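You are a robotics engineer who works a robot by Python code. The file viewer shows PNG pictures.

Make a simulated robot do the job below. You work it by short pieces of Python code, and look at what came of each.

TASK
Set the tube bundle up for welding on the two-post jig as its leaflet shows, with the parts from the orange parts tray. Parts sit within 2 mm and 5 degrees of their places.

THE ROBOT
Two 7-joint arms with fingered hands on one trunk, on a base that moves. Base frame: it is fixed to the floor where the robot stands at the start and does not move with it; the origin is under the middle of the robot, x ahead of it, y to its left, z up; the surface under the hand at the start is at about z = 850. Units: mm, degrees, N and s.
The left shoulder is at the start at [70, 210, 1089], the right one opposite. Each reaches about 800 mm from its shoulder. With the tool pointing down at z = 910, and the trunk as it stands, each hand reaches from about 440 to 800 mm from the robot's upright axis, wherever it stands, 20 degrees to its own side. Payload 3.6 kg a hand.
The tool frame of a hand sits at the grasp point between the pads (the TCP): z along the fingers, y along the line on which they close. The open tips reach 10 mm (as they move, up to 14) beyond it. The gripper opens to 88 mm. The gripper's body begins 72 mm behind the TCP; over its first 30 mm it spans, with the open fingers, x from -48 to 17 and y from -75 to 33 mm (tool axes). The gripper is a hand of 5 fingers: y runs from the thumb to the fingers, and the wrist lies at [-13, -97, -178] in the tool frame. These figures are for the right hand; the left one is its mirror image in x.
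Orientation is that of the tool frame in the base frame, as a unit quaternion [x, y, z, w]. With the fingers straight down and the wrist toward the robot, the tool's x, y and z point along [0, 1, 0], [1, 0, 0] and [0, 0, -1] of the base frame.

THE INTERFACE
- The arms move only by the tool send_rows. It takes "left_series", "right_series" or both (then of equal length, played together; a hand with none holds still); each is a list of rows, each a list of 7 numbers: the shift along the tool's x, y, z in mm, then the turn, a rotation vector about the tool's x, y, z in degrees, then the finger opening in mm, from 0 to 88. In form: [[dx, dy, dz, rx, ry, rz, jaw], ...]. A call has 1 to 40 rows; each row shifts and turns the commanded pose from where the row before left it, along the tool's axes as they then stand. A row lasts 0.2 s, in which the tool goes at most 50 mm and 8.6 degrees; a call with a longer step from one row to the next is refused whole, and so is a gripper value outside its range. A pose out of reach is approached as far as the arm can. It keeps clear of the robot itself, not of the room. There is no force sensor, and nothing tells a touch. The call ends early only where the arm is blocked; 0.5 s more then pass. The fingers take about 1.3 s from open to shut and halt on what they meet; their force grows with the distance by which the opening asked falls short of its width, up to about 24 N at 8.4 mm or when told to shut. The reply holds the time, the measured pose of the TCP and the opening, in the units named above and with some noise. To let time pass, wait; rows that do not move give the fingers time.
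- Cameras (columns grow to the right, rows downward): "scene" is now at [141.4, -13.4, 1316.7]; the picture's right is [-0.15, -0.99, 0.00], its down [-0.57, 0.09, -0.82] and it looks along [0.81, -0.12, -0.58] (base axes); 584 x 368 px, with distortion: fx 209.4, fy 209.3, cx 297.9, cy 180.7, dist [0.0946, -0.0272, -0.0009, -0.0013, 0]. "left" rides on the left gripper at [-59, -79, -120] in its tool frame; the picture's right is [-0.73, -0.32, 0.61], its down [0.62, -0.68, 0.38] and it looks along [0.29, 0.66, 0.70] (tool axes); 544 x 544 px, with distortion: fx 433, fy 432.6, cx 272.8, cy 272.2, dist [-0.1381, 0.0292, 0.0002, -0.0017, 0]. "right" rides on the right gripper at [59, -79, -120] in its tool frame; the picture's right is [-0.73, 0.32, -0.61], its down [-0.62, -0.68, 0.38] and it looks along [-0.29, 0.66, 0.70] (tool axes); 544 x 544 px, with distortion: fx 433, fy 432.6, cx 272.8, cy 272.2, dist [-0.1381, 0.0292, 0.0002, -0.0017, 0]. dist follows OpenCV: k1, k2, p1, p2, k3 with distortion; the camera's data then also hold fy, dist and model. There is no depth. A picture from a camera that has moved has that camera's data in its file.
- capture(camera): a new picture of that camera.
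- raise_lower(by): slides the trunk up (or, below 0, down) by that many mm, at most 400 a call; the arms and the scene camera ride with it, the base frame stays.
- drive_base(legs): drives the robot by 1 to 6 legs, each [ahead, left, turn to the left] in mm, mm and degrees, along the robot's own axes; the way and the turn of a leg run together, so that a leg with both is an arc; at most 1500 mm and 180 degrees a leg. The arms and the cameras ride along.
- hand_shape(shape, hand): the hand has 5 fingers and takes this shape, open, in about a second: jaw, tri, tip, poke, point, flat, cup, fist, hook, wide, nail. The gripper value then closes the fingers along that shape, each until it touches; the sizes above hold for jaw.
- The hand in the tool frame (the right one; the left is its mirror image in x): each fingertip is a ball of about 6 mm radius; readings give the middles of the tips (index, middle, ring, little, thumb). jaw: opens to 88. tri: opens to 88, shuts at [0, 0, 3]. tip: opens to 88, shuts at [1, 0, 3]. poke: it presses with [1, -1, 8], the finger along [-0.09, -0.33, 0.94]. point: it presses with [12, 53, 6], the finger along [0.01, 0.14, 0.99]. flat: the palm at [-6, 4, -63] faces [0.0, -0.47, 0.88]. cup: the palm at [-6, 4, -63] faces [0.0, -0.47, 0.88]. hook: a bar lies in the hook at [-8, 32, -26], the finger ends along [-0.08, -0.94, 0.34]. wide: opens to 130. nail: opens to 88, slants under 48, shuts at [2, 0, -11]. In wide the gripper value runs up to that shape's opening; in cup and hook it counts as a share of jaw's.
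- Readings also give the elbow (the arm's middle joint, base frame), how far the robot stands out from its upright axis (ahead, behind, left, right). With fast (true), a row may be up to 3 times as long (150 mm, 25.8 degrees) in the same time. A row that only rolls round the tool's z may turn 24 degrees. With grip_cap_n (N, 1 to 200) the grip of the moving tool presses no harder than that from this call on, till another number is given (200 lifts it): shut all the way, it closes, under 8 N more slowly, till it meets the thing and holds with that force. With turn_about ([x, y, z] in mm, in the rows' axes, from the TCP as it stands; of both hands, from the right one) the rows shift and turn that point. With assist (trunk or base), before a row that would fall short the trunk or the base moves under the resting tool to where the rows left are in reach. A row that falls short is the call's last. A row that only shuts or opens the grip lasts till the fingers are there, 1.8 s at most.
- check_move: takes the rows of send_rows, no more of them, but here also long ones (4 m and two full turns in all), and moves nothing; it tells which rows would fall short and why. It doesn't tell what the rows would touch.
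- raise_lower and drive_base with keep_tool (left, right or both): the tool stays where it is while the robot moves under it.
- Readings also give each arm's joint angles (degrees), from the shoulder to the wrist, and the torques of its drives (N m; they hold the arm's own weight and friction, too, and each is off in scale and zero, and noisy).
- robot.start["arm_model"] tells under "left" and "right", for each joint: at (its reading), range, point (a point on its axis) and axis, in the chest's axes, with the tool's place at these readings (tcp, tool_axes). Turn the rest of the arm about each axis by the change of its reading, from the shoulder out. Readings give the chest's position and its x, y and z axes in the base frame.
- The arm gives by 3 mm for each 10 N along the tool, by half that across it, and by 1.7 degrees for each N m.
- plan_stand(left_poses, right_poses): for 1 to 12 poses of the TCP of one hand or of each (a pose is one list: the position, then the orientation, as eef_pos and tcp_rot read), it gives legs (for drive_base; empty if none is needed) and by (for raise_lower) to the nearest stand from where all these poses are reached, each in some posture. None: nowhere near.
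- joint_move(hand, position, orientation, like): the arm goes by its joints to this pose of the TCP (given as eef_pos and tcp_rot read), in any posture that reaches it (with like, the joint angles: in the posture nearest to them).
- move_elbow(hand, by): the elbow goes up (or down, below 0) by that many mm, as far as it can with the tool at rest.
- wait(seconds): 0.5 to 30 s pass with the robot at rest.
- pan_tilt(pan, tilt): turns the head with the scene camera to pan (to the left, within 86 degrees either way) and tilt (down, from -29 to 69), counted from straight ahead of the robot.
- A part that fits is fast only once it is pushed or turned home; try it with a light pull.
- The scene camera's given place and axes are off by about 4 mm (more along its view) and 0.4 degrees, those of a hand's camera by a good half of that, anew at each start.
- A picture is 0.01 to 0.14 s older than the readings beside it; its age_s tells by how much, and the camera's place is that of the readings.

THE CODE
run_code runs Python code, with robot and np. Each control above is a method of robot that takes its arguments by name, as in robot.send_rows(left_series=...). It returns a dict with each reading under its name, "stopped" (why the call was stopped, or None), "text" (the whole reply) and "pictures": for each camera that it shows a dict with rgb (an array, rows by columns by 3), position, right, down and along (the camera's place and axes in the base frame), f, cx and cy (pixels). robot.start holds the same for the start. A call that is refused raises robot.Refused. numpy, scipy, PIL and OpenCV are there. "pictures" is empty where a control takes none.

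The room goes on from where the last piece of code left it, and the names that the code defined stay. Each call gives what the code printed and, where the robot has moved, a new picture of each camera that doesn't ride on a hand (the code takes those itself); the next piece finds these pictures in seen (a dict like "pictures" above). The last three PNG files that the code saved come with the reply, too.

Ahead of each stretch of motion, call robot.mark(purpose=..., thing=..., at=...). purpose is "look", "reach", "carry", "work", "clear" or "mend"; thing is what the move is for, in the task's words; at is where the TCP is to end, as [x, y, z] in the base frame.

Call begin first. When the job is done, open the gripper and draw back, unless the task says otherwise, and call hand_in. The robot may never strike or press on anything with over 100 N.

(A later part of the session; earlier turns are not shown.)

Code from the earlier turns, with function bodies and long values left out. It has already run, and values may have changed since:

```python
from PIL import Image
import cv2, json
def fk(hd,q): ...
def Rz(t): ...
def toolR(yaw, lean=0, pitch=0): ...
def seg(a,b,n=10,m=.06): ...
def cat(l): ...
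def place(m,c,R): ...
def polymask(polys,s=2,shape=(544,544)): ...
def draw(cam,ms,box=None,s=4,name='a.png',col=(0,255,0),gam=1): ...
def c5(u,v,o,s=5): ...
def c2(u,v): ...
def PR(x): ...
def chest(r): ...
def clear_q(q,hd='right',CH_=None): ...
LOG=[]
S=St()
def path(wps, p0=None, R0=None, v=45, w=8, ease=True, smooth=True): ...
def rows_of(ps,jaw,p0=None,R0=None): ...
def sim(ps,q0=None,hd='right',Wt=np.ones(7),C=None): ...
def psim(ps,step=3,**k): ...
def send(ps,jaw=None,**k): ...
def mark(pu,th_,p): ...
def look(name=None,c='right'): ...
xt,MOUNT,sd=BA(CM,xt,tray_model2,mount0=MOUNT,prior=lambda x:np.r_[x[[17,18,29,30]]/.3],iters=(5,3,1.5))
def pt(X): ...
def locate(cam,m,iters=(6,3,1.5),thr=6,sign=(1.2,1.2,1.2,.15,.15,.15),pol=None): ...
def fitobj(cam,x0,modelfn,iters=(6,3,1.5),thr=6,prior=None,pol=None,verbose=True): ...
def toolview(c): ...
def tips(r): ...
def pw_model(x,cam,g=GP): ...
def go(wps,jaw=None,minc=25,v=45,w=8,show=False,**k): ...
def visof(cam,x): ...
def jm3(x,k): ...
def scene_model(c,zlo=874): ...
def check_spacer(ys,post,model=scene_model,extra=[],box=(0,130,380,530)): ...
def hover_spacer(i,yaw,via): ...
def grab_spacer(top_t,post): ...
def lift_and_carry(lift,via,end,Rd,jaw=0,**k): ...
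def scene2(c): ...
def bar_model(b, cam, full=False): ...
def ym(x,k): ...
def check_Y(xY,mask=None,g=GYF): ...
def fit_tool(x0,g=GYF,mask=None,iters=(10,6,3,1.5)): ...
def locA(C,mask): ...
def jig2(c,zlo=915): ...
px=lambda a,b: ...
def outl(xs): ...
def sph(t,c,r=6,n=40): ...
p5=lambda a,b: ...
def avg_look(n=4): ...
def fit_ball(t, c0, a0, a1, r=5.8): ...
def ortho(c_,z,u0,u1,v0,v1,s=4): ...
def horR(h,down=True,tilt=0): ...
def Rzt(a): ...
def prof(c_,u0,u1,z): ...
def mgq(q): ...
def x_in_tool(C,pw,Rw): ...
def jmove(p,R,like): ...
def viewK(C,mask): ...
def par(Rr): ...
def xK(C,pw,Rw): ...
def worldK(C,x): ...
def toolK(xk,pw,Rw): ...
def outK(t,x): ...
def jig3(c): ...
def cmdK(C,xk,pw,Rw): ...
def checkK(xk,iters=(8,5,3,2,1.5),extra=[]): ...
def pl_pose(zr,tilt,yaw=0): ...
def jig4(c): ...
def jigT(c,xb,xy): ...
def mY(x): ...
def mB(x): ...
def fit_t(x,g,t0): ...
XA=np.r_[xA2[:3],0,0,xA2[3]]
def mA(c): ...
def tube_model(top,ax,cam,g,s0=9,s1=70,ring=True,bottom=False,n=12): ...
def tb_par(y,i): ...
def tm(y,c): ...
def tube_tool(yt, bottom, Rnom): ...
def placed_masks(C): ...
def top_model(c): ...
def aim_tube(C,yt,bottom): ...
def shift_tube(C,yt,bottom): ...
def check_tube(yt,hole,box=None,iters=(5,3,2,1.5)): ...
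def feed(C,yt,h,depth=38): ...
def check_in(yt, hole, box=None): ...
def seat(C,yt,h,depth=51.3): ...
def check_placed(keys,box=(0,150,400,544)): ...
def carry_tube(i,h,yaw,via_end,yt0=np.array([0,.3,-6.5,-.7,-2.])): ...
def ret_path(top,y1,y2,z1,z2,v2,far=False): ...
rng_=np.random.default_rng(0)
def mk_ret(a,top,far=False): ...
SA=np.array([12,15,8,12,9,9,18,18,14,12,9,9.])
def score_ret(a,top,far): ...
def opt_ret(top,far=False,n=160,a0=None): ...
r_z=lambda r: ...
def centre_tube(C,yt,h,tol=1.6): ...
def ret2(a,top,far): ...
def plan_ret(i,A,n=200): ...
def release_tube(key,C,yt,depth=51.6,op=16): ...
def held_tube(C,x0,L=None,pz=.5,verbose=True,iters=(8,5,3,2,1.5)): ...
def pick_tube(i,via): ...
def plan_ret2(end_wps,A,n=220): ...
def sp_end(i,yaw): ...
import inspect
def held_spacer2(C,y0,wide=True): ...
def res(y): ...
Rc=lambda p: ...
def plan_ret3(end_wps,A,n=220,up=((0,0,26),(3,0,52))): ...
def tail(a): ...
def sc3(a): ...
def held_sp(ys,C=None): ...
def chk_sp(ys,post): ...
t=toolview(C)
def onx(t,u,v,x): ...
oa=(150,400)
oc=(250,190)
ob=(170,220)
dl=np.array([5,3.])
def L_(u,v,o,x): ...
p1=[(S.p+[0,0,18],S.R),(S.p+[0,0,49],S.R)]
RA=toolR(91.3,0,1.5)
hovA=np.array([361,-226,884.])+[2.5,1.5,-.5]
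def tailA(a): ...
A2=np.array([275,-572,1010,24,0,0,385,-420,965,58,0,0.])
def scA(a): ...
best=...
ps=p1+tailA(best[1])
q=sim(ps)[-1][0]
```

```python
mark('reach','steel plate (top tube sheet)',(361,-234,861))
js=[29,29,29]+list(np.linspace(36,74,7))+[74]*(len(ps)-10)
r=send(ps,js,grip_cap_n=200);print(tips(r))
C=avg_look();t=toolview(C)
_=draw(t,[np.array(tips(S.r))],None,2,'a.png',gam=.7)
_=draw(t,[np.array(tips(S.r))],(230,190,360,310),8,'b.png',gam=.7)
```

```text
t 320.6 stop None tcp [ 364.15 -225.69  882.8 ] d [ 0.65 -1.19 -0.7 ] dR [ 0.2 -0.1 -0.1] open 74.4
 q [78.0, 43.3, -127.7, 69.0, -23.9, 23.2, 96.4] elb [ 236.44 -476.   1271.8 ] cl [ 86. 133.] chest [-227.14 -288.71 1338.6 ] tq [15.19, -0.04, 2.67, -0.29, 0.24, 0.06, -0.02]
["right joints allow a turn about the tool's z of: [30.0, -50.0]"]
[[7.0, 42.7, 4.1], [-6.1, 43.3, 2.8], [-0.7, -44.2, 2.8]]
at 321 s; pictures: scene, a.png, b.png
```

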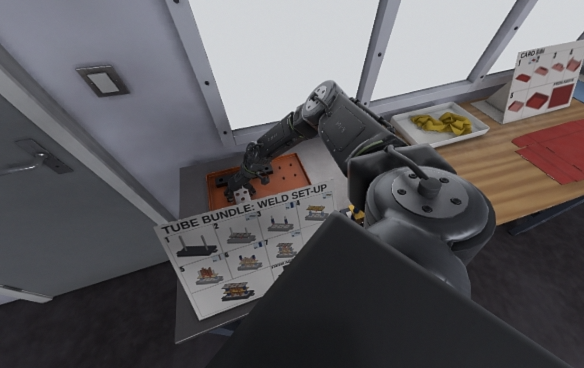

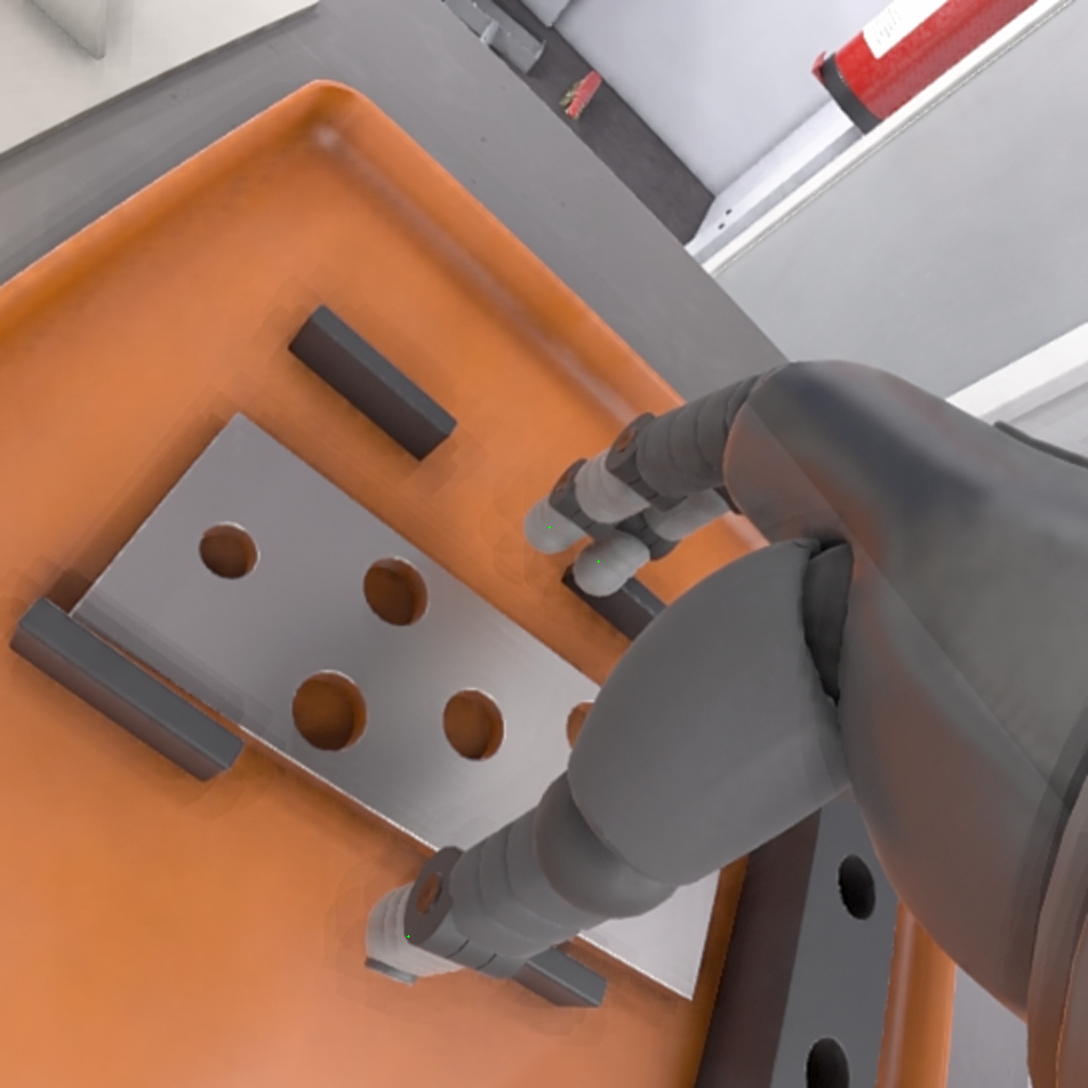

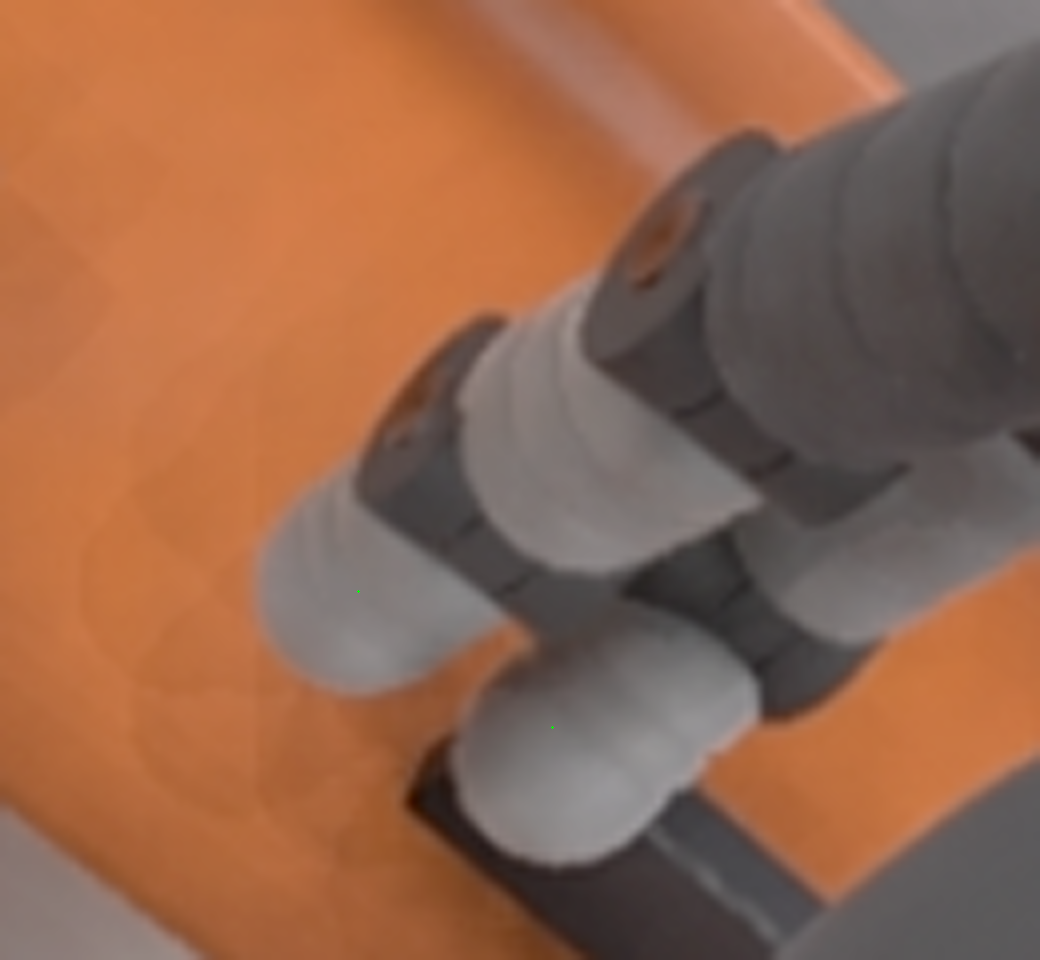

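```python
ob=(230,190)
dip=onx(t,*c5(418,408,ob,8),13.5);tp=np.array(tips(S.r)[0]);print('DIP',dip,'tip',tp,'alpha',np.degrees(np.arctan2(dip[1]-tp[1],tp[2]-dip[2])),'visual tip',onx(t,*c5(358,592,ob,8),7),'mid',onx(t,*c5(560,760,ob,8),-7))
ip=onx(t,*c2(430,892),8.5);print('IP',ip)
HA=[(355,905),(400,870),(440,835),(530,790),(560,760),(590,680),(640,615),(600,605),(565,580),(515,540),(540,480),(610,425),(780,350),(1088,420),(1088,1088),(1020,1020),(850,810),(690,895),(620,925),(510,985),(410,992),(358,970)]
C.mask=polymask([HA]);pv,Rv=locate(C,mA,iters=(8,4,2,1.5))
for nm,uv,z in [('NL top corners',[(324,305),(456,423),(447,436),(312,315)],866.8),('NL base',[(289,347),(421,461)],853.5),('NR top',[(45,597),(243,742),(229,768),(18,622)],866.8),('NR base',[(10,645),(205,781)],853.5),('FR top',[(607,982),(598,1005)],866.8),('FL base',[(561,580)],853.5)]:
    print(nm,[np.round(C.onz(*c2(*p_),z),1) for p_ in uv])
```

```text
DIP [13.5  42.85 -8.44] tip [ 7.  42.7  4.1] alpha 0.6917853677527608 visual tip [ 7.   42.63  4.08] mid [-7.   41.24  2.21]
IP [  8.5  -43.72 -17.39]
locate n 177 med 0.11 d [-0.89 -1.75 -0.19  0.08  0.03  0.18] | tcp [ 361.39 -222.98  884.08] off [-2.11  1.52  0.58] [ 0.4   0.18 -0.12]
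NL top corners [array([ 287.6, -163.8,  866.8]), array([ 326.3, -163.7,  866.8]), array([ 326.4, -168.7,  866.8]), array([ 287.4, -168.5,  866.8])]
NL base [array([ 287.3, -168.1,  853.5]), array([ 326.9, -167.7,  853.5])]
NR top [array([ 289.4, -251.8,  866.8]), array([ 328.1, -251.5,  866.8]), array([ 328.6, -256.4,  866.8]), array([ 289.1, -257.5,  866.8])]
NR base [array([ 289.2, -257.1,  853.5]), array([ 328.6, -256.3,  853.5])]
FR top [array([ 413.3, -249.9,  866.8]), array([ 413. , -254.8,  866.8])]
FL base [array([ 372.5, -166.8,  853.5])]
at 321 s; pictures: none, as the robot has not moved
```

```python
def rest_model(x,cam):
    # x: 4x(cu,cv), yaw, half width, top z, half length
    l=[];R=Rz(np.radians(x[8]));w,zt,Lh=x[9],x[10],x[11]
    for i in range(4):
        c=np.array([x[2*i],x[2*i+1],0]);cl=(cam.pos-c)@R;s=-1 if cl[1]<0 else 1;e=-1 if cl[0]<0 else 1
        m=[seg((-Lh,-s*w,zt),(Lh,-s*w,zt),14,.1),seg((-e*Lh,-w,zt),(-e*Lh,w,zt),3,.25)]
        if abs(cl[1])>15: m+=[seg((-Lh,s*w,853.5),(Lh,s*w,853.5),14,.1),seg((-e*Lh,s*w,853.5),(-e*Lh,s*w,zt),4,.2)]
        if abs(cl[0])<Lh+3: m+=[seg((e*Lh,-w,zt),(e*Lh,w,zt),3,.25),seg((e*Lh,s*w,853.5),(e*Lh,s*w,zt),4,.2)]
        l.append(place(cat(m),c,R))
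    return cat(l)
x0=np.array([307,-165.8,392.3,-164.2,308.8,-254.2,393.5,-252.6,1.0,2.5,866.8,19.8])
def pri(x):
    c=x[:8].reshape(4,2);a=np.radians(x[8]);e=np.array([np.cos(a),np.sin(a)]);nn=np.array([-e[1],e[0]])
    return np.r_[(c[1]-c[0]-(c[3]-c[2]))/.1,(c[1]-c[0])@nn/.1,(c[0]-c[2])@e/.1,(x[10]-866.8)/1]
XR=fitobj(C,x0,lambda x:rest_model(x,C),iters=(4,2.5,1.5),prior=pri)
_=draw(C,[rest_model(XR,C),mA(C)],(0,140,380,530),3,'a.png',gam=.7)
```

```text
fit n 106 / 154 med 0.08 x [ 306.8  -165.92  391.84 -164.16  308.73 -254.41  393.78 -252.67    1.23    2.73  866.68   19.8 ] sd [0.04 0.07 0.16 0.08 0.04 0.04 0.12 0.06 0.05 0.04 0.12 0.03]
at 321 s; pictures: a.png
```

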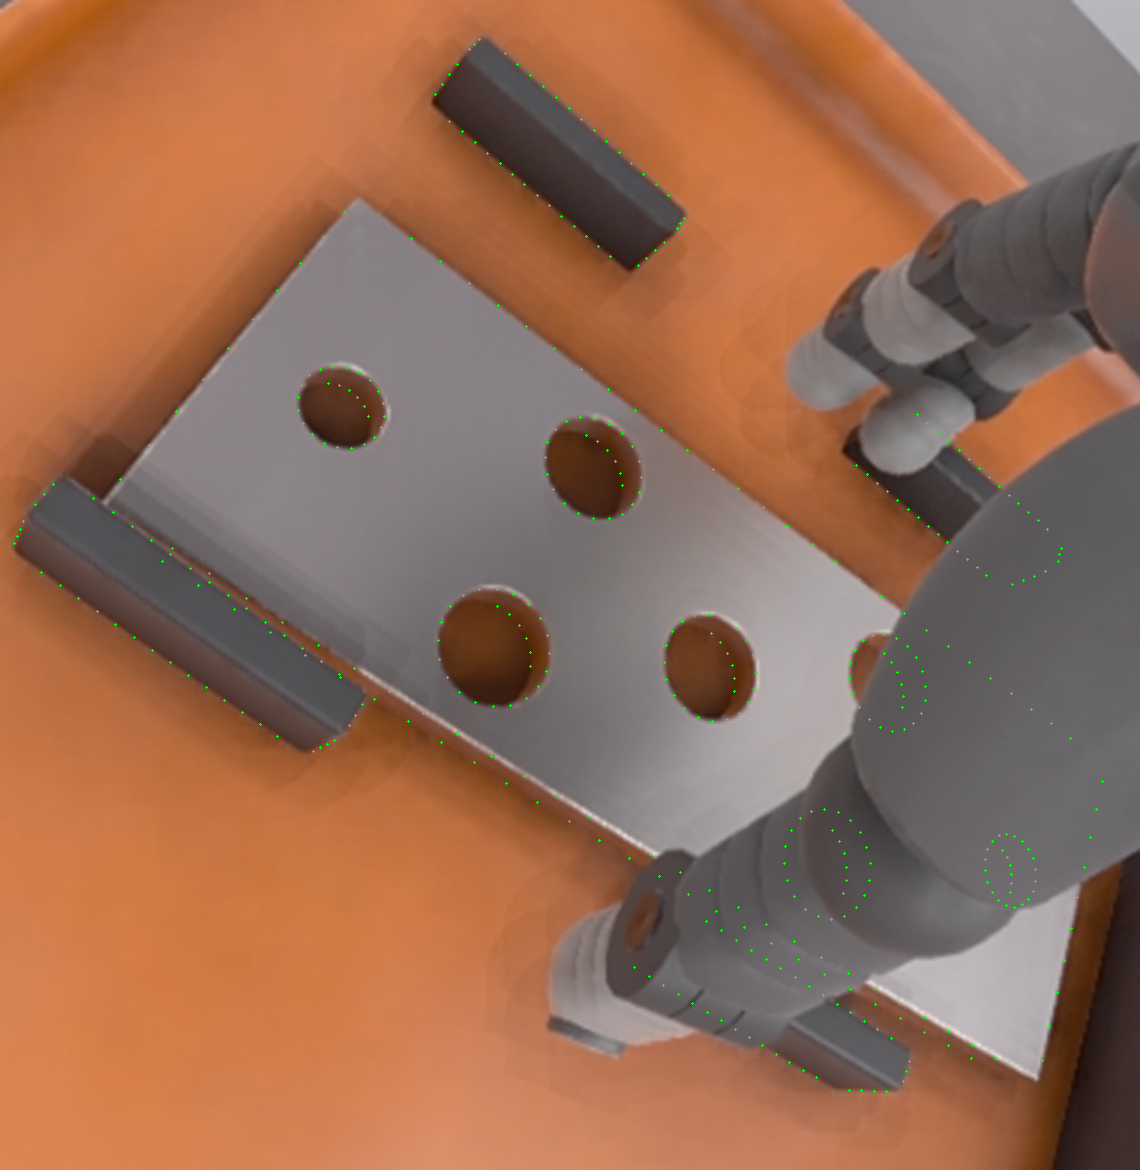

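```python
offA=pv-S.p
def fpose(v,z,pitch,jaw,u=361.):
    R=toolR(91.3,0,pitch);return np.array([u,v,z])-R@[.4,jaw/2+5.5,3.3]-offA,R
xa=x_in_tool(C,XA[:3],PR(XA))
def plate_w(x,cam): cam.vis=visof(cam,x);return pw_model(x,cam)
def chkA(xw,mask,save=True,it=(6,4,2.5,1.5)):
    C=avg_look(2);hm=polymask([mask])
    R=PR(xw);P=np.array([xw[:3]+R@[a*77,b*29,c] for a in(-1,1) for b in(-1,1) for c in(0,-6)])
    C.mask=hm;C.adj(MOUNT[6:],C0d)
    hull=cv2.convexHull(np.round(C.proj(P)*2).astype('i4'))[:,0]
    if xw[2]>862: C.mask=polymask([mask,[tuple(h) for h in hull]])
    pv,Rv=locate(C,lambda c:rest_model(XR,c),thr=4,iters=(8,4,2,1.5),sign=(2,2,2,.2,.2,.2))
    C.mask=hm;C.vis=visof(C,xw)
    x=fitobj(C,xw,lambda y:pw_model(y,C),iters=it)
    tp=np.array(tips(S.r))@Rv.T+pv;print('tips world',tp.round(1).tolist());print('tips in plate',((tp-x[:3])@PR(x)).round(1).tolist())
    if save:_=draw(C,[rest_model(XR,C),pw_model(x,C),tp],(0,120,400,530),3,'a.png',gam=.7)
    return C,x,pv,Rv
C0d=np.zeros(6)
r=go([fpose(-183.8,866,2.5,74),fpose(-184.5,857,2.5,74),fpose(-189,856.3,2.5,74),fpose(-194.5,856.3,2.5,74)],74,v=5);print(tips(r))
C,xw,pv,Rv=chkA(np.array([366.6,-223.4,859.5,0,0,1.3]),HA)
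```

```text
t 322.7 stop None tcp [ 363.84 -234.87  863.5 ] d [-0.63  3.45  2.63] dR [ 1.  -0.1 -0. ] open 76.4
 q [73.5, 43.4, -124.8, 65.4, -23.0, 24.2, 92.6] elb [ 235.95 -477.81 1254.2 ] cl [ 73. 144.] chest [-228.47 -288.11 1337.9 ] tq [8.58, 3.01, -0.42, -0.67, -0.58, 0.2, -0.08]
["right joints allow a turn about the tool's z of: [180.0, -40.0]"]
[[7.1, 43.6, 3.0], [-7.4, 47.3, 3.3], [-0.7, -44.2, 2.8]]
locate n 94 med 0.08 d [-0.03 -1.26 -0.43  0.03  0.01  0.16] | tcp [ 361.72 -234.37  864.79] off [-2.76  3.95  3.91] [ 1.1  -0.02 -0.1 ]
fit n 149 / 334 med 0.15 x [ 366.85 -221.38  859.62   -0.09    0.07    2.89] sd [0.02 0.06 0.07 0.11 0.07 0.05]
tips world [[353.7, -191.0, 860.7], [368.1, -187.0, 860.3], [363.3, -278.6, 863.1]]
tips in plate [[-11.6, 31.0, 1.1], [3.0, 34.3, 0.8], [-6.4, -57.0, 3.4]]
at 323 s; pictures: scene, a.png
```

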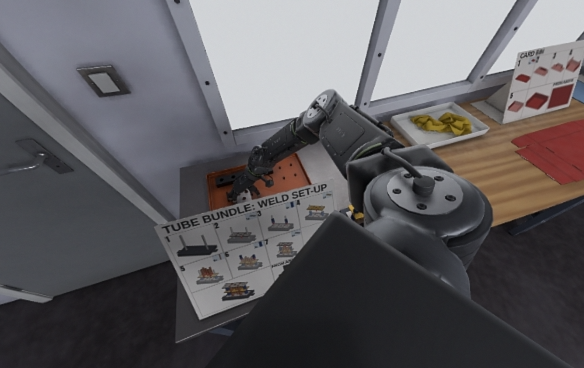

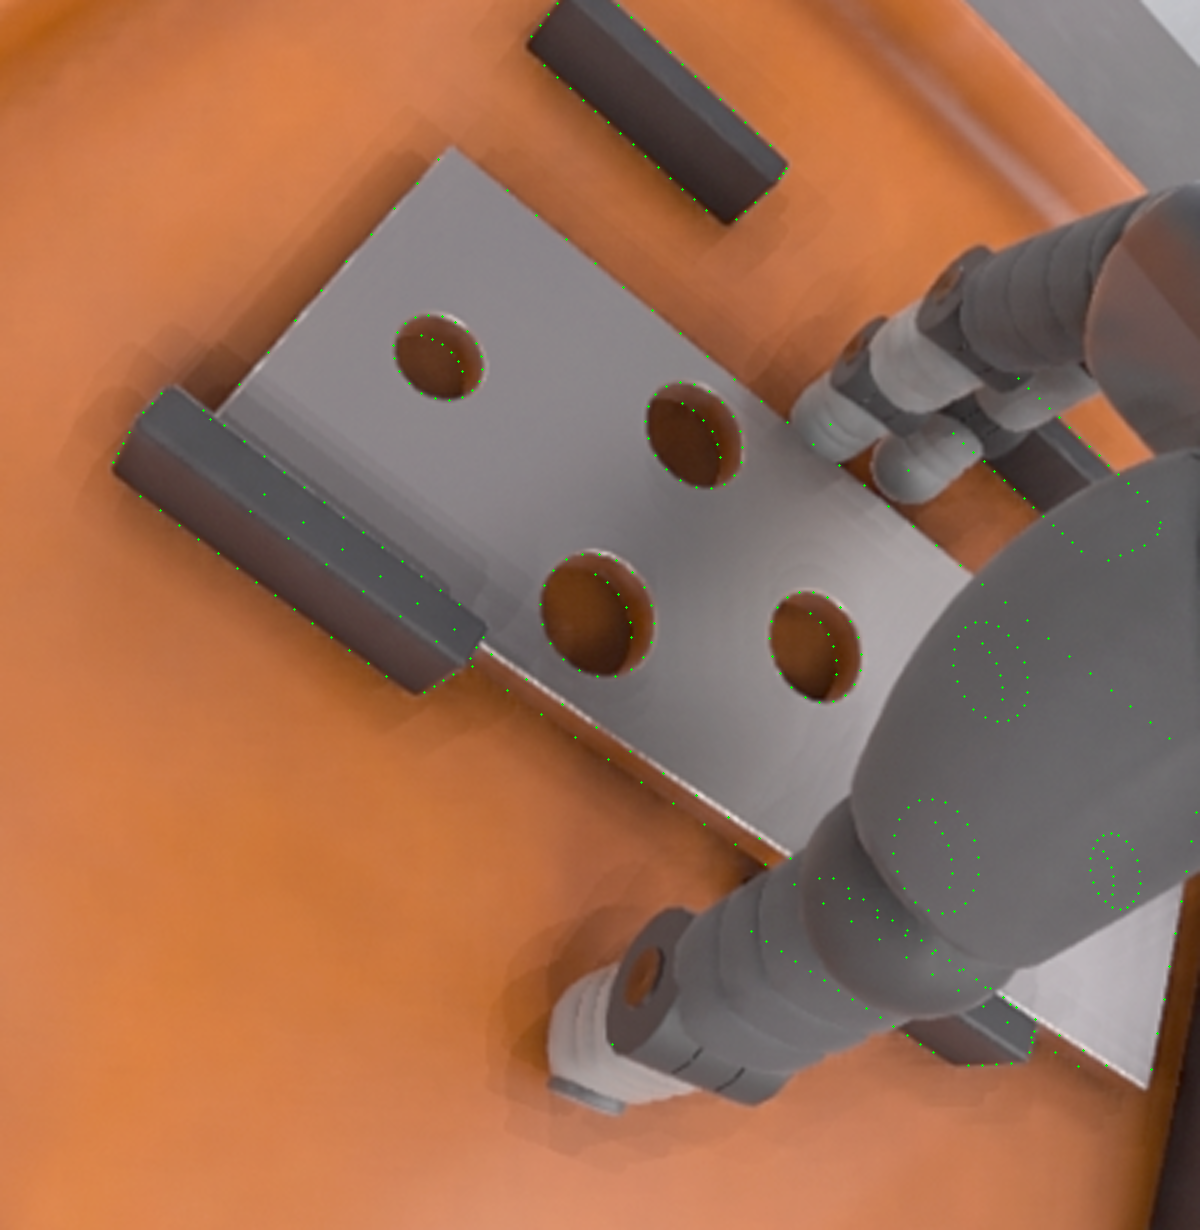

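```python
r=send([fpose(-194.5,858.5,2.5,74),fpose(-195.2,859.8,2.5,74),fpose(-196,859.8,2.5,74)],74);print(tips(r))
C,xw,pv,Rv=chkA(xw+[0,-1,0,0,0,-.8],HA)
_=draw(C,[],(230,210,360,320),8,'b.png',gam=.7)
```

```text
t 324.0 stop None tcp [ 364.61 -236.44  865.8 ] d [0.13 3.38 1.43] dR [ 0.5 -0.1 -0. ] open 72.7
 q [74.3, 43.5, -125.7, 65.9, -23.4, 24.2, 93.3] elb [ 236.15 -474.96 1259.  ] cl [ 76. 143.] chest [-227.  -288.7 1338.7] tq [12.34, 2.76, 0.48, -0.57, -0.33, 0.22, 0.04]
["right joints allow a turn about the tool's z of: [30.0, -50.0]"]
[[7.4, 41.2, 2.3], [-6.5, 41.2, 2.9], [-0.7, -44.2, 2.8]]
locate n 93 med 0.09 d [-0.45 -2.57  2.11  0.07 -0.03  0.26] | tcp [ 361.94 -233.96  865.7 ] off [-2.53  5.85  1.33] [ 0.64  0.15 -0.13]
fit n 158 / 334 med 0.14 x [ 366.58 -223.48  859.44   -0.16    0.09    1.15] sd [0.02 0.05 0.07 0.1  0.06 0.05]
tips world [[353.7, -193.0, 862.1], [367.6, -192.8, 861.5], [363.5, -278.2, 864.3]]
tips in plate [[-12.3, 30.7, 2.7], [1.6, 30.7, 2.1], [-4.1, -54.7, 4.7]]
at 324 s; pictures: scene, a.png, b.png
```

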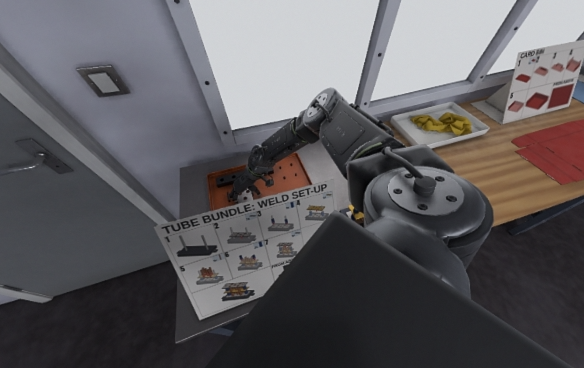

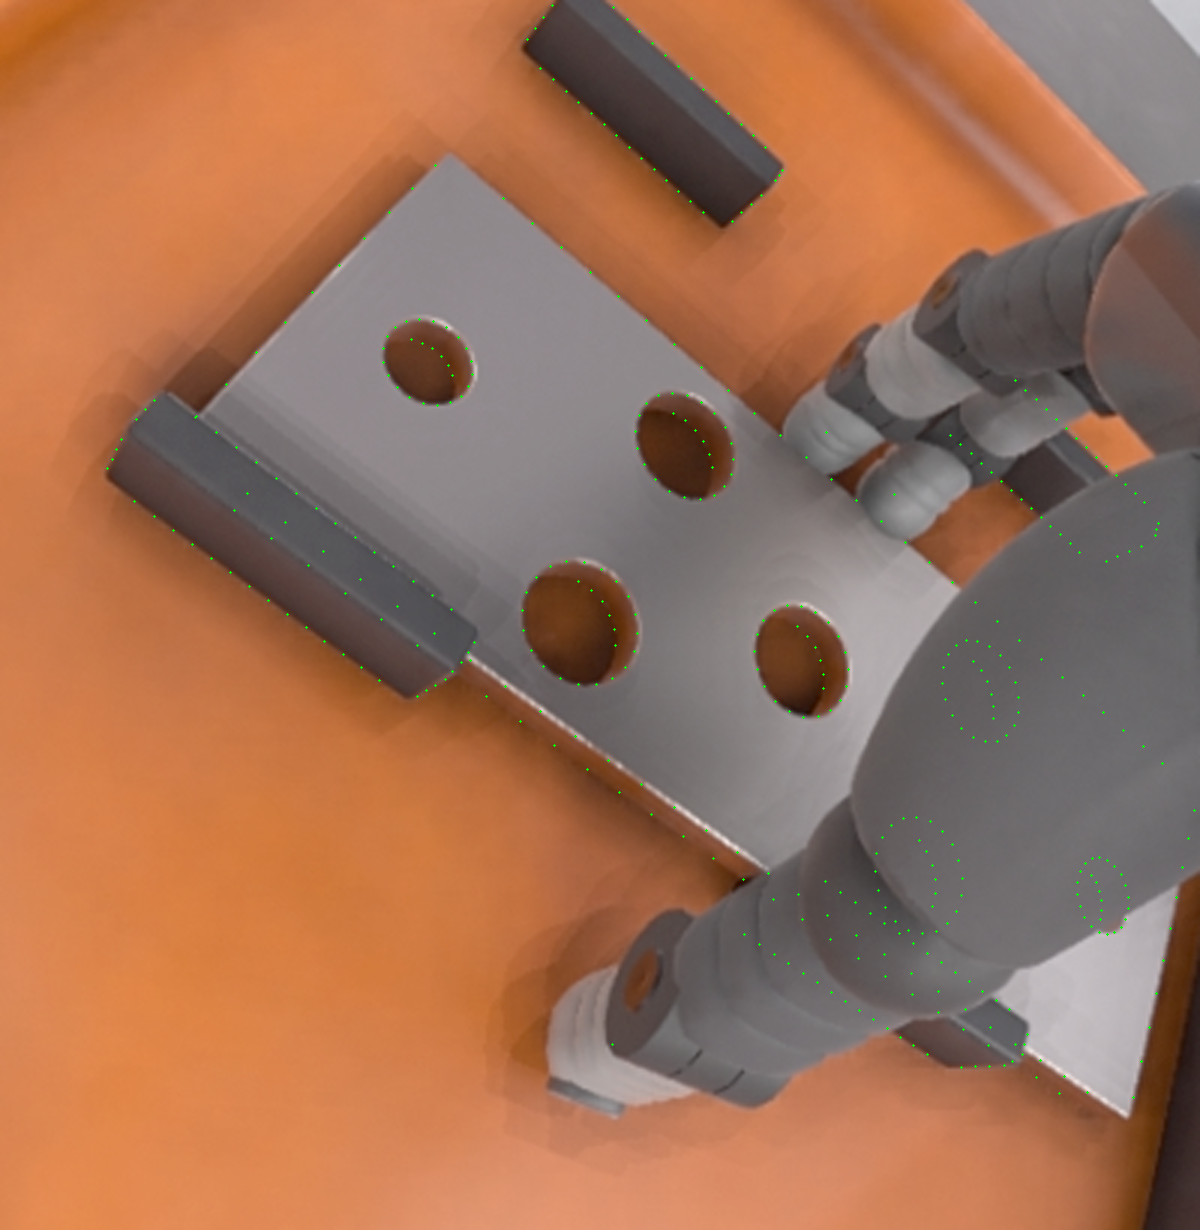

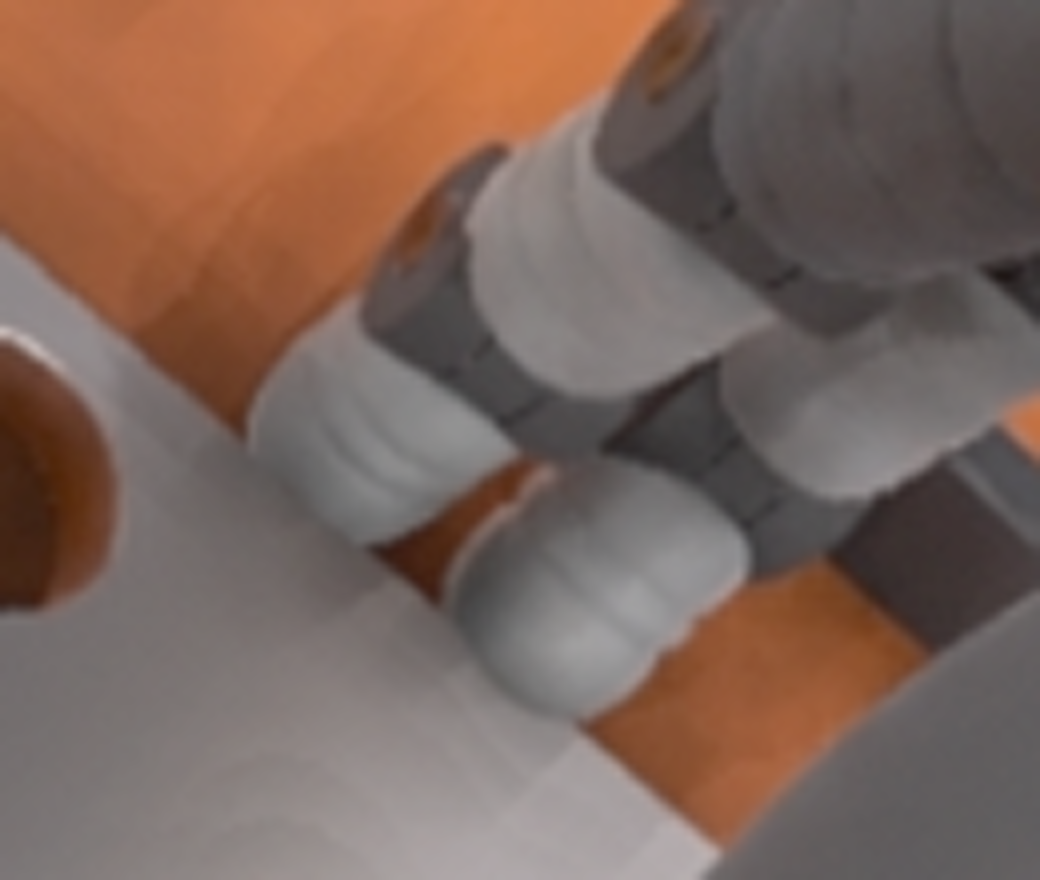

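```python
ob=(230,210);t=toolview(C)
for nm,uv,x_ in (('index',(352,445),7.2),('middle',(556,615),-6.8)):
    p_=onx(t,*c5(*uv,ob,8),x_);print(nm,p_,((pv+Rv@p_)-xw[:3])@PR(xw))
r=send([fpose(-193.5,857.5,2.5,74),fpose(-194.5,856.5,2.5,74),fpose(-196,856.5,2.5,74)],74);print(tips(r))
C,xw,pv,Rv=chkA(xw,HA)
_=draw(C,[],(230,210,360,320),8,'b.png',gam=.7)
```

```text
index [ 7.2  41.1   3.55] [-12.08  30.57   1.46]
middle [-6.8  39.61  1.61] [ 1.92 29.14  3.43]
t 325.2 stop None tcp [ 363.48 -239.16  864.5 ] d [-0.99  0.66  3.43] dR [ 0.9 -0.2 -0.2] open 73.7
 q [73.6, 43.7, -124.9, 65.7, -23.1, 24.2, 92.6] elb [ 232.9  -478.63 1254.5 ] cl [ 75. 144.] chest [-227.39 -289.15 1339.2 ] tq [7.83, 1.82, -0.14, -0.11, -0.36, 0.29, -0.05]
["right joints allow a turn about the tool's z of: [180.0, -40.0]"]
[[7.2, 43.0, 3.0], [-7.4, 42.1, 3.5], [-0.7, -44.2, 2.8]]
locate n 94 med 0.07 d [ 0.94 -3.1   1.16 -0.07  0.06  0.22] | tcp [ 361.78 -234.81  864.92] off [-2.69  5.    3.84] [ 1.08 -0.06 -0.27]
fit n 153 / 334 med 0.16 x [ 366.59 -223.55  859.53   -0.15    0.12    1.17] sd [0.02 0.06 0.07 0.11 0.06 0.05]
tips world [[353.8, -192.0, 860.8], [368.4, -192.7, 860.4], [363.3, -279.0, 863.2]]
tips in plate [[-12.1, 31.8, 1.4], [2.5, 30.8, 0.9], [-4.4, -55.4, 3.5]]
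at 325 s; pictures: scene, a.png, b.png
```

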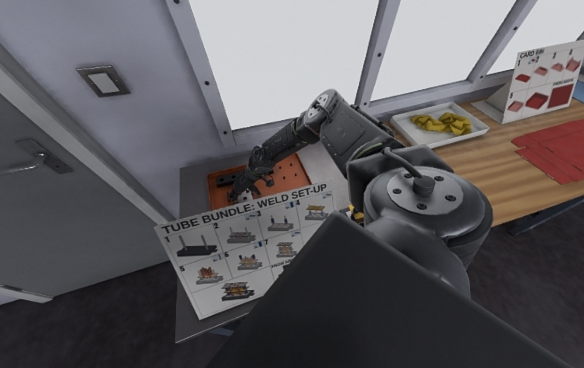

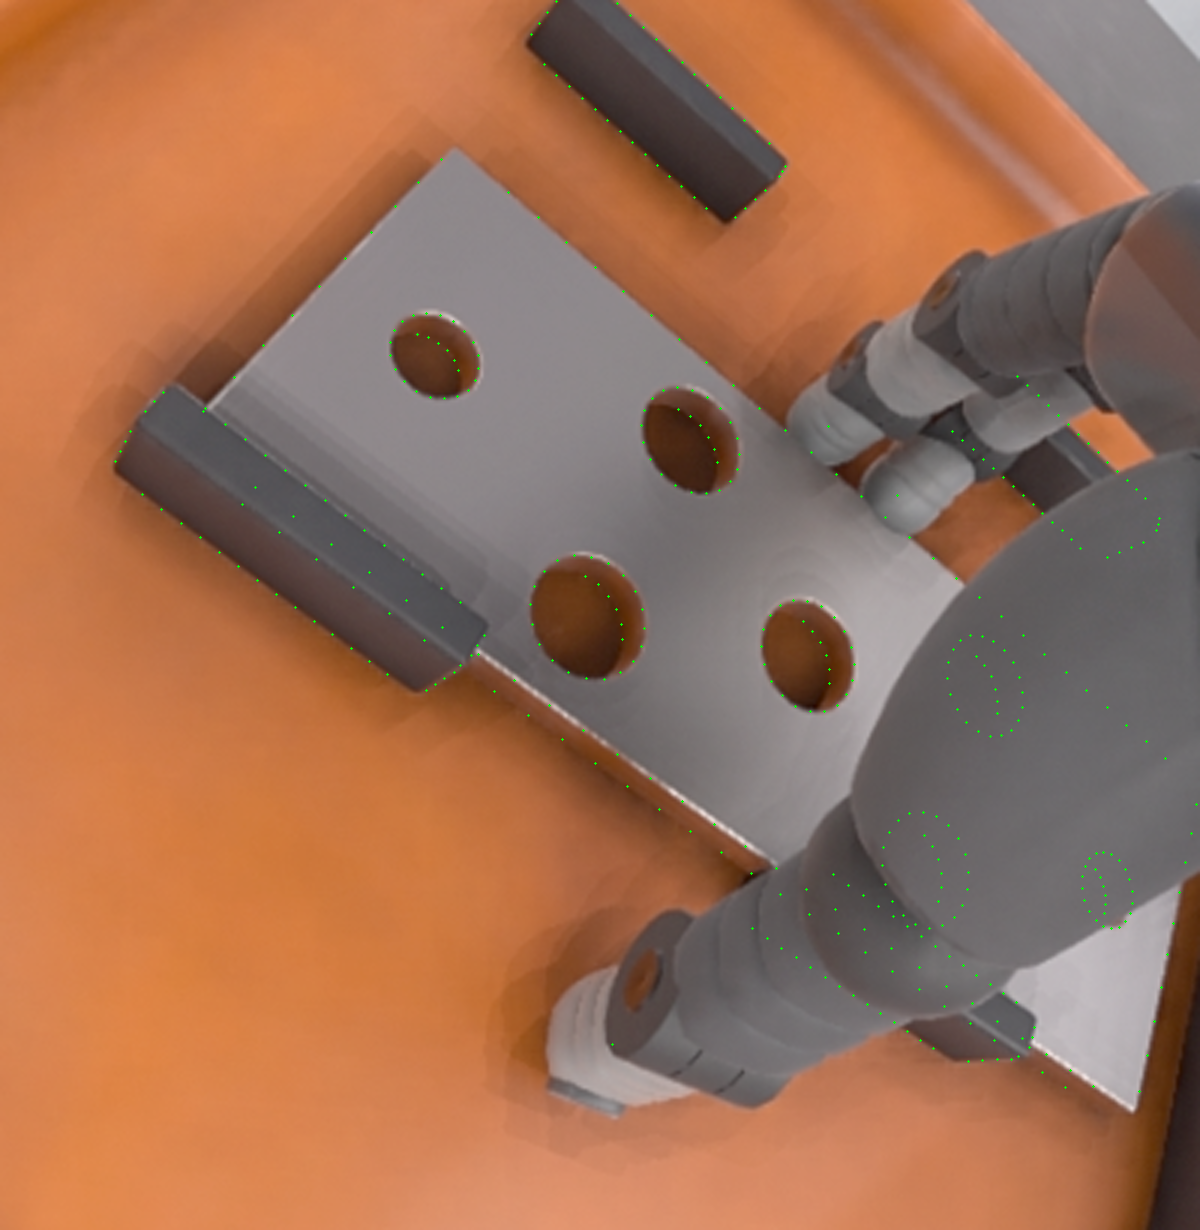

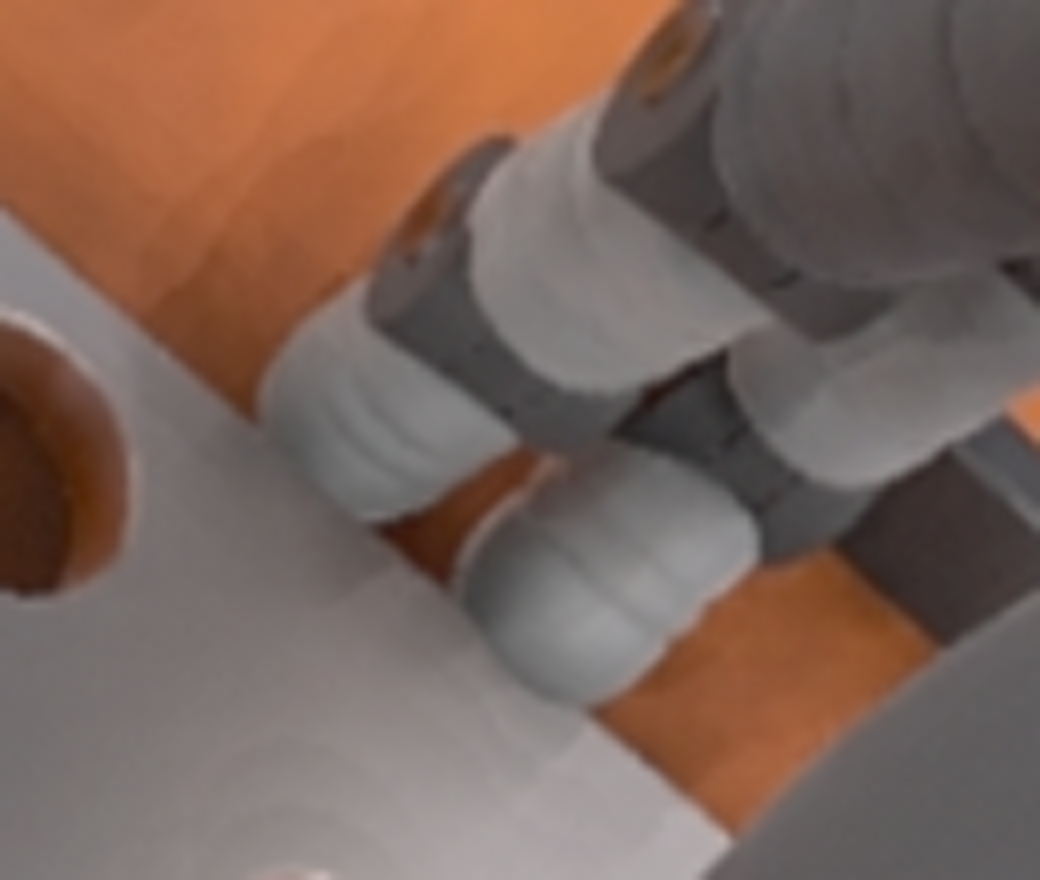

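```python
mark('work','steel plate (top tube sheet): lift its edge',(361,-228,878))
seq=[(-196.3,858,4.5,70.5),(-196.6,860,7,67),(-196.8,862.3,9.5,63.5),(-197,865,12,60),(-197.2,868,12,60)]
r=send([fpose(*s_) for s_ in seq],[s_[3] for s_ in seq],grip_cap_n=9);print(tips(r))
C=look();Image.fromarray(cv2.resize((255*(C.rgb/255.)**.7).astype('u1'),None,fx=2,fy=2,interpolation=cv2.INTER_CUBIC)).save('b.png')
```

```text
t 326.9 stop None tcp [ 364.63 -232.39  878.2 ] d [0.34 0.35 0.17] dR [ 0.  -0.1 -0.1] open 58.4
 q [84.5, 37.3, -138.2, 69.3, -36.3, 23.4, 115.7] elb [ 244.14 -443.58 1289.5 ] cl [ 98. 131.] chest [-225.4  -289.13 1335.2 ] tq [15.93, -0.53, 2.77, -0.58, 0.19, 0.06, 0.02]
["right joints allow a turn about the tool's z of: [10.0, -40.0]"]
[[6.2, 35.2, 2.2], [-7.7, 36.4, 2.9], [-0.2, -35.9, 2.9]]
at 327 s; pictures: scene, b.png
```

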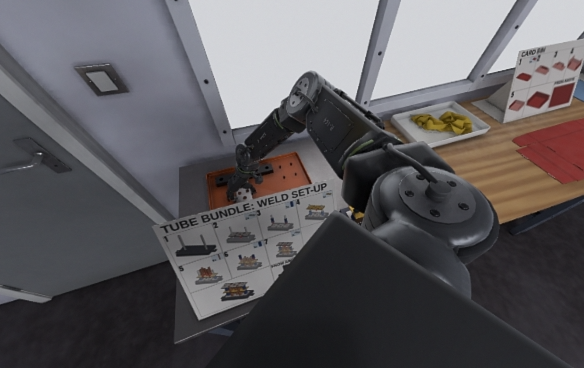

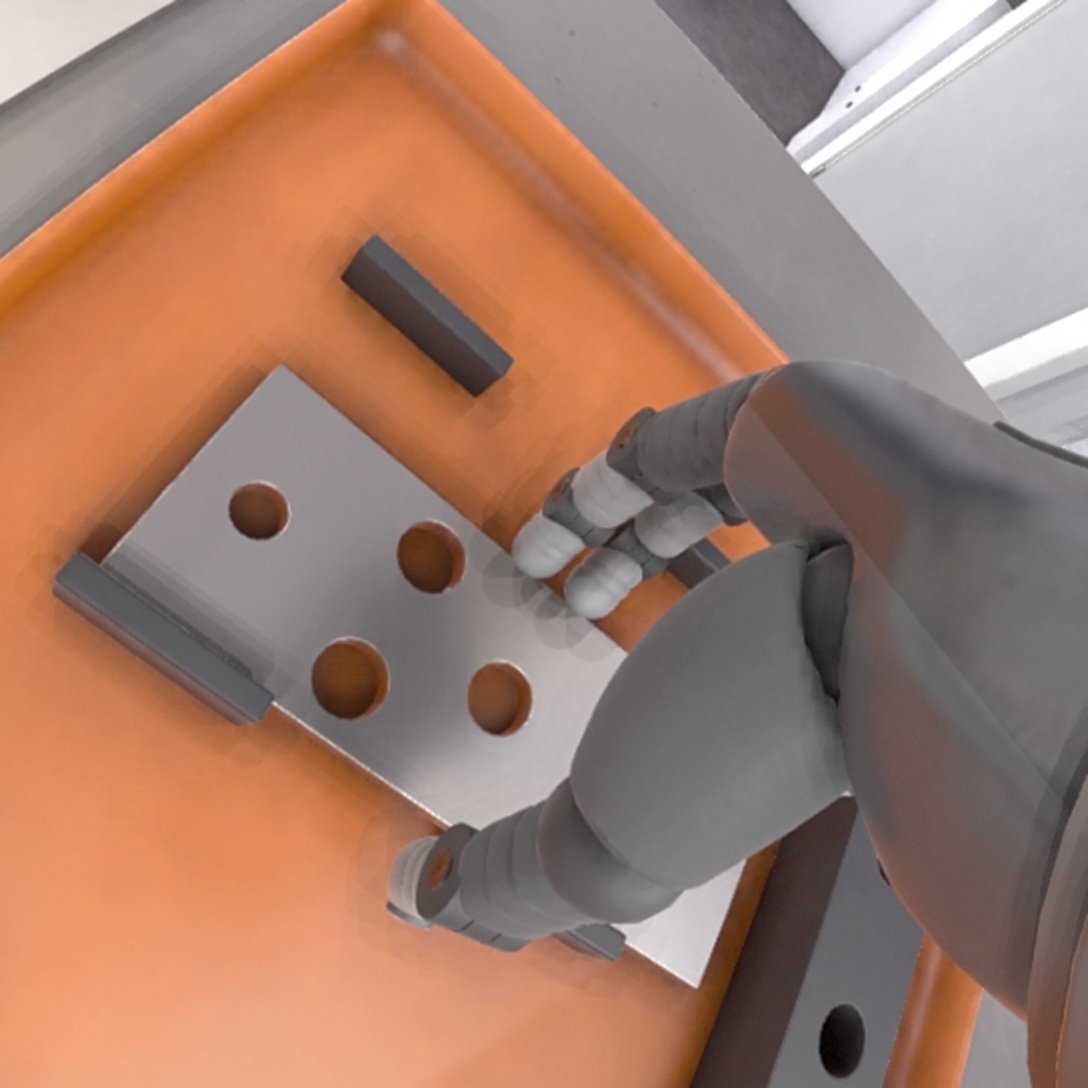

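```python
C,xw,pv,Rv=chkA(xw,HA)
def Jw(r,pt_t):
    q=np.array(r['right_joint angles']);ch,cr=chest(r);t_,R_,pts,ax=fk('right',q);p=t_+R_@np.array(pt_t)
    return (cr@np.cross(ax,p-pts).T).T/1000
def force(r,r0,pt,w=np.array([.7,.7,.5,.4,.08,.08,.05])):
    J=Jw(r,pt);d=np.array(r['right_joint torques'])-np.array(r0['right_joint torques'])
    F,*_=np.linalg.lstsq(J/w[:,None],d/w,rcond=None);cov=np.linalg.inv((J/w[:,None]).T@(J/w[:,None]))
    print('F on world',F.round(1),'sd',np.sqrt(np.diag(cov)).round(1),'res',(d-J@F).round(2))
Ls=[l[2] for l in LOG[-5:]]
for r_ in Ls: print(r_['t'],r_['right_joint torques'])
for r_ in Ls[1:4]: force(r_,Ls[0],[0,43,5])
print('plate B');
for j in range(25,38): print(j,LOG[j][2]['right_joint torques'])
force(LOG[29][2],LOG[25][2],[0,0,0]);force(LOG[31][2],LOG[37][2],[0,0,0])
print('first tries')
for j in (3,4,8,9,10,12,13,14,15,20,21,22): print(j,end=' ');force(LOG[j][2],LOG[7 if j<18 else 19][2],[0,0,5])
```

```text
locate n 25 med 0.14 d [-0.24 -0.49 -1.26 -0.15  0.11  0.19] | tcp [ 362.34 -233.6   878.06] off [-1.95 -0.86  0.03] [-0.15 -0.1  -0.52]
fit n 125 / 334 med 0.47 x [ 366.99 -227.24  860.12   10.48   -1.51    0.88] sd [0.03 0.04 0.13 0.44 0.15 0.05]
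tips world [[355.7, -199.7, 868.5], [369.6, -198.5, 867.6], [363.0, -269.3, 882.8]]
tips in plate [[-10.7, 28.8, 3.5], [3.2, 29.5, 2.0], [-3.9, -37.2, 30.0]]
320.6 [15.19, -0.04, 2.67, -0.29, 0.24, 0.06, -0.02]
322.7 [8.58, 3.01, -0.42, -0.67, -0.58, 0.2, -0.08]
324.0 [12.34, 2.76, 0.48, -0.57, -0.33, 0.22, 0.04]
325.2 [7.83, 1.82, -0.14, -0.11, -0.36, 0.29, -0.05]
326.9 [15.93, -0.53, 2.77, -0.58, 0.19, 0.06, 0.02]
F on world [-0.4 -3.9 -8.1] sd [0.3 0.9 1.3] res [-1.52  1.23  0.98  0.19  0.01 -0.01  0.04]
F on world [-0.4 -4.2 -2.7] sd [0.3 0.9 1.3] res [-0.33  0.74  0.3   0.39 -0.04 -0.02  0.12]
F on world [-1.  -1.5 -9.2] sd [0.3 0.9 1.3] res [-2.13  1.48  0.81 -0.02  0.09 -0.01  0.05]
plate B
25 [13.22, 2.01, 2.68, 0.44, 0.23, -0.16, 0.09]
26 [9.51, 1.19, 1.4, 0.72, 0.09, -0.1, 0.0]
27 [10.41, 1.28, 1.41, 0.89, 0.08, 0.0, 0.03]
28 [13.02, 2.29, 2.23, 0.38, 0.17, -0.2, 0.08]
29 [15.22, 1.74, 3.34, 0.13, 0.41, -0.43, 0.09]
30 [-2.02, 1.89, 4.28, 0.78, 0.54, 0.19, 0.04]
31 [-3.08, 6.87, 1.97, 0.99, -0.11, 0.53, 0.06]
32 [-2.74, 7.0, 1.09, 1.22, -0.09, 0.61, 0.01]
33 [-3.4, 6.79, 0.78, 1.6, -0.18, 0.4, 0.08]
34 [-2.2, 6.9, -0.33, 1.99, -0.03, 0.31, -0.03]
35 [-2.66, 5.54, -0.47, 2.13, -0.11, -0.16, 0.0]
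36 [-1.52, 6.52, -0.2, 1.6, -0.03, 0.13, 0.08]
37 [-3.99, 6.37, 1.43, 0.61, -0.02, 0.46, -0.02]
F on world [0.7 0.3 4.5] sd [0.6 0.4 1. ] res [ 0.2  -0.41 -0.3  -0.19  0.   -0.01 -0.02]
F on world [-0.  1.  3.] sd [1.3 0.6 2.5] res [ 0.45  0.11 -0.16 -0.08  0.02 -0.    0.03]
first tries
3 F on world [ 0.1  0.8 -4.9] sd [0.4 0.8 1.3] res [-0.49 -0.39  0.26 -0.65 -0.    0.02  0.12]
4 F on world [ 0.6 -1.  -5.1] sd [0.4 0.8 1.3] res [-0.65  0.31  0.42  0.02 -0.02  0.02  0.07]
8 F on world [-0.1 -0.9 -0.5] sd [0.3 0.8 1.3] res [-0.34  0.5  -0.07  0.08 -0.01  0.05  0.1 ]
9 F on world [ 0.1 -2.8 -5.9] sd [0.3 0.8 1.3] res [-0.94  0.21  0.44 -0.33  0.05  0.    0.01]
10 F on world [  0.5  -1.  -13.4] sd [0.3 0.8 1.3] res [-1.55 -0.22  1.34 -0.53  0.02 -0.03 -0.01]
12 F on world [-0.3  0.  -3.4] sd [0.4 0.8 1.3] res [-0.33  0.08 -0.09 -0.37  0.01  0.04  0.12]
13 F on world [-0.3 -0.2 -2.7] sd [0.4 0.8 1.3] res [-0.3  -0.44  0.12 -0.62  0.02 -0.    0.06]
14 F on world [ -0.2  -0.7 -11.8] sd [0.4 0.8 1.3] res [-0.65 -0.25  0.61 -0.34 -0.03  0.01  0.08]
15 F on world [  0.4  -1.7 -11.2] sd [0.3 0.8 1.3] res [-1.5  -0.05  1.1  -0.57  0.01  0.    0.06]
20 F on world [ 0.1  0.2 -4.8] sd [0.3 0.8 1.3] res [-0.01  0.25 -0.08  0.14  0.01  0.   -0.02]
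21 F on world [-0.2  0.6 -9. ] sd [0.3 0.8 1.3] res [-1.02  0.39  0.72 -0.03  0.07 -0.05 -0.15]
22 F on world [-0.1  0.3 -5.9] sd [0.3 0.8 1.3] res [ 0.28  0.27 -0.31  0.26 -0.01  0.02  0.03]
at 327 s; pictures: a.png
```

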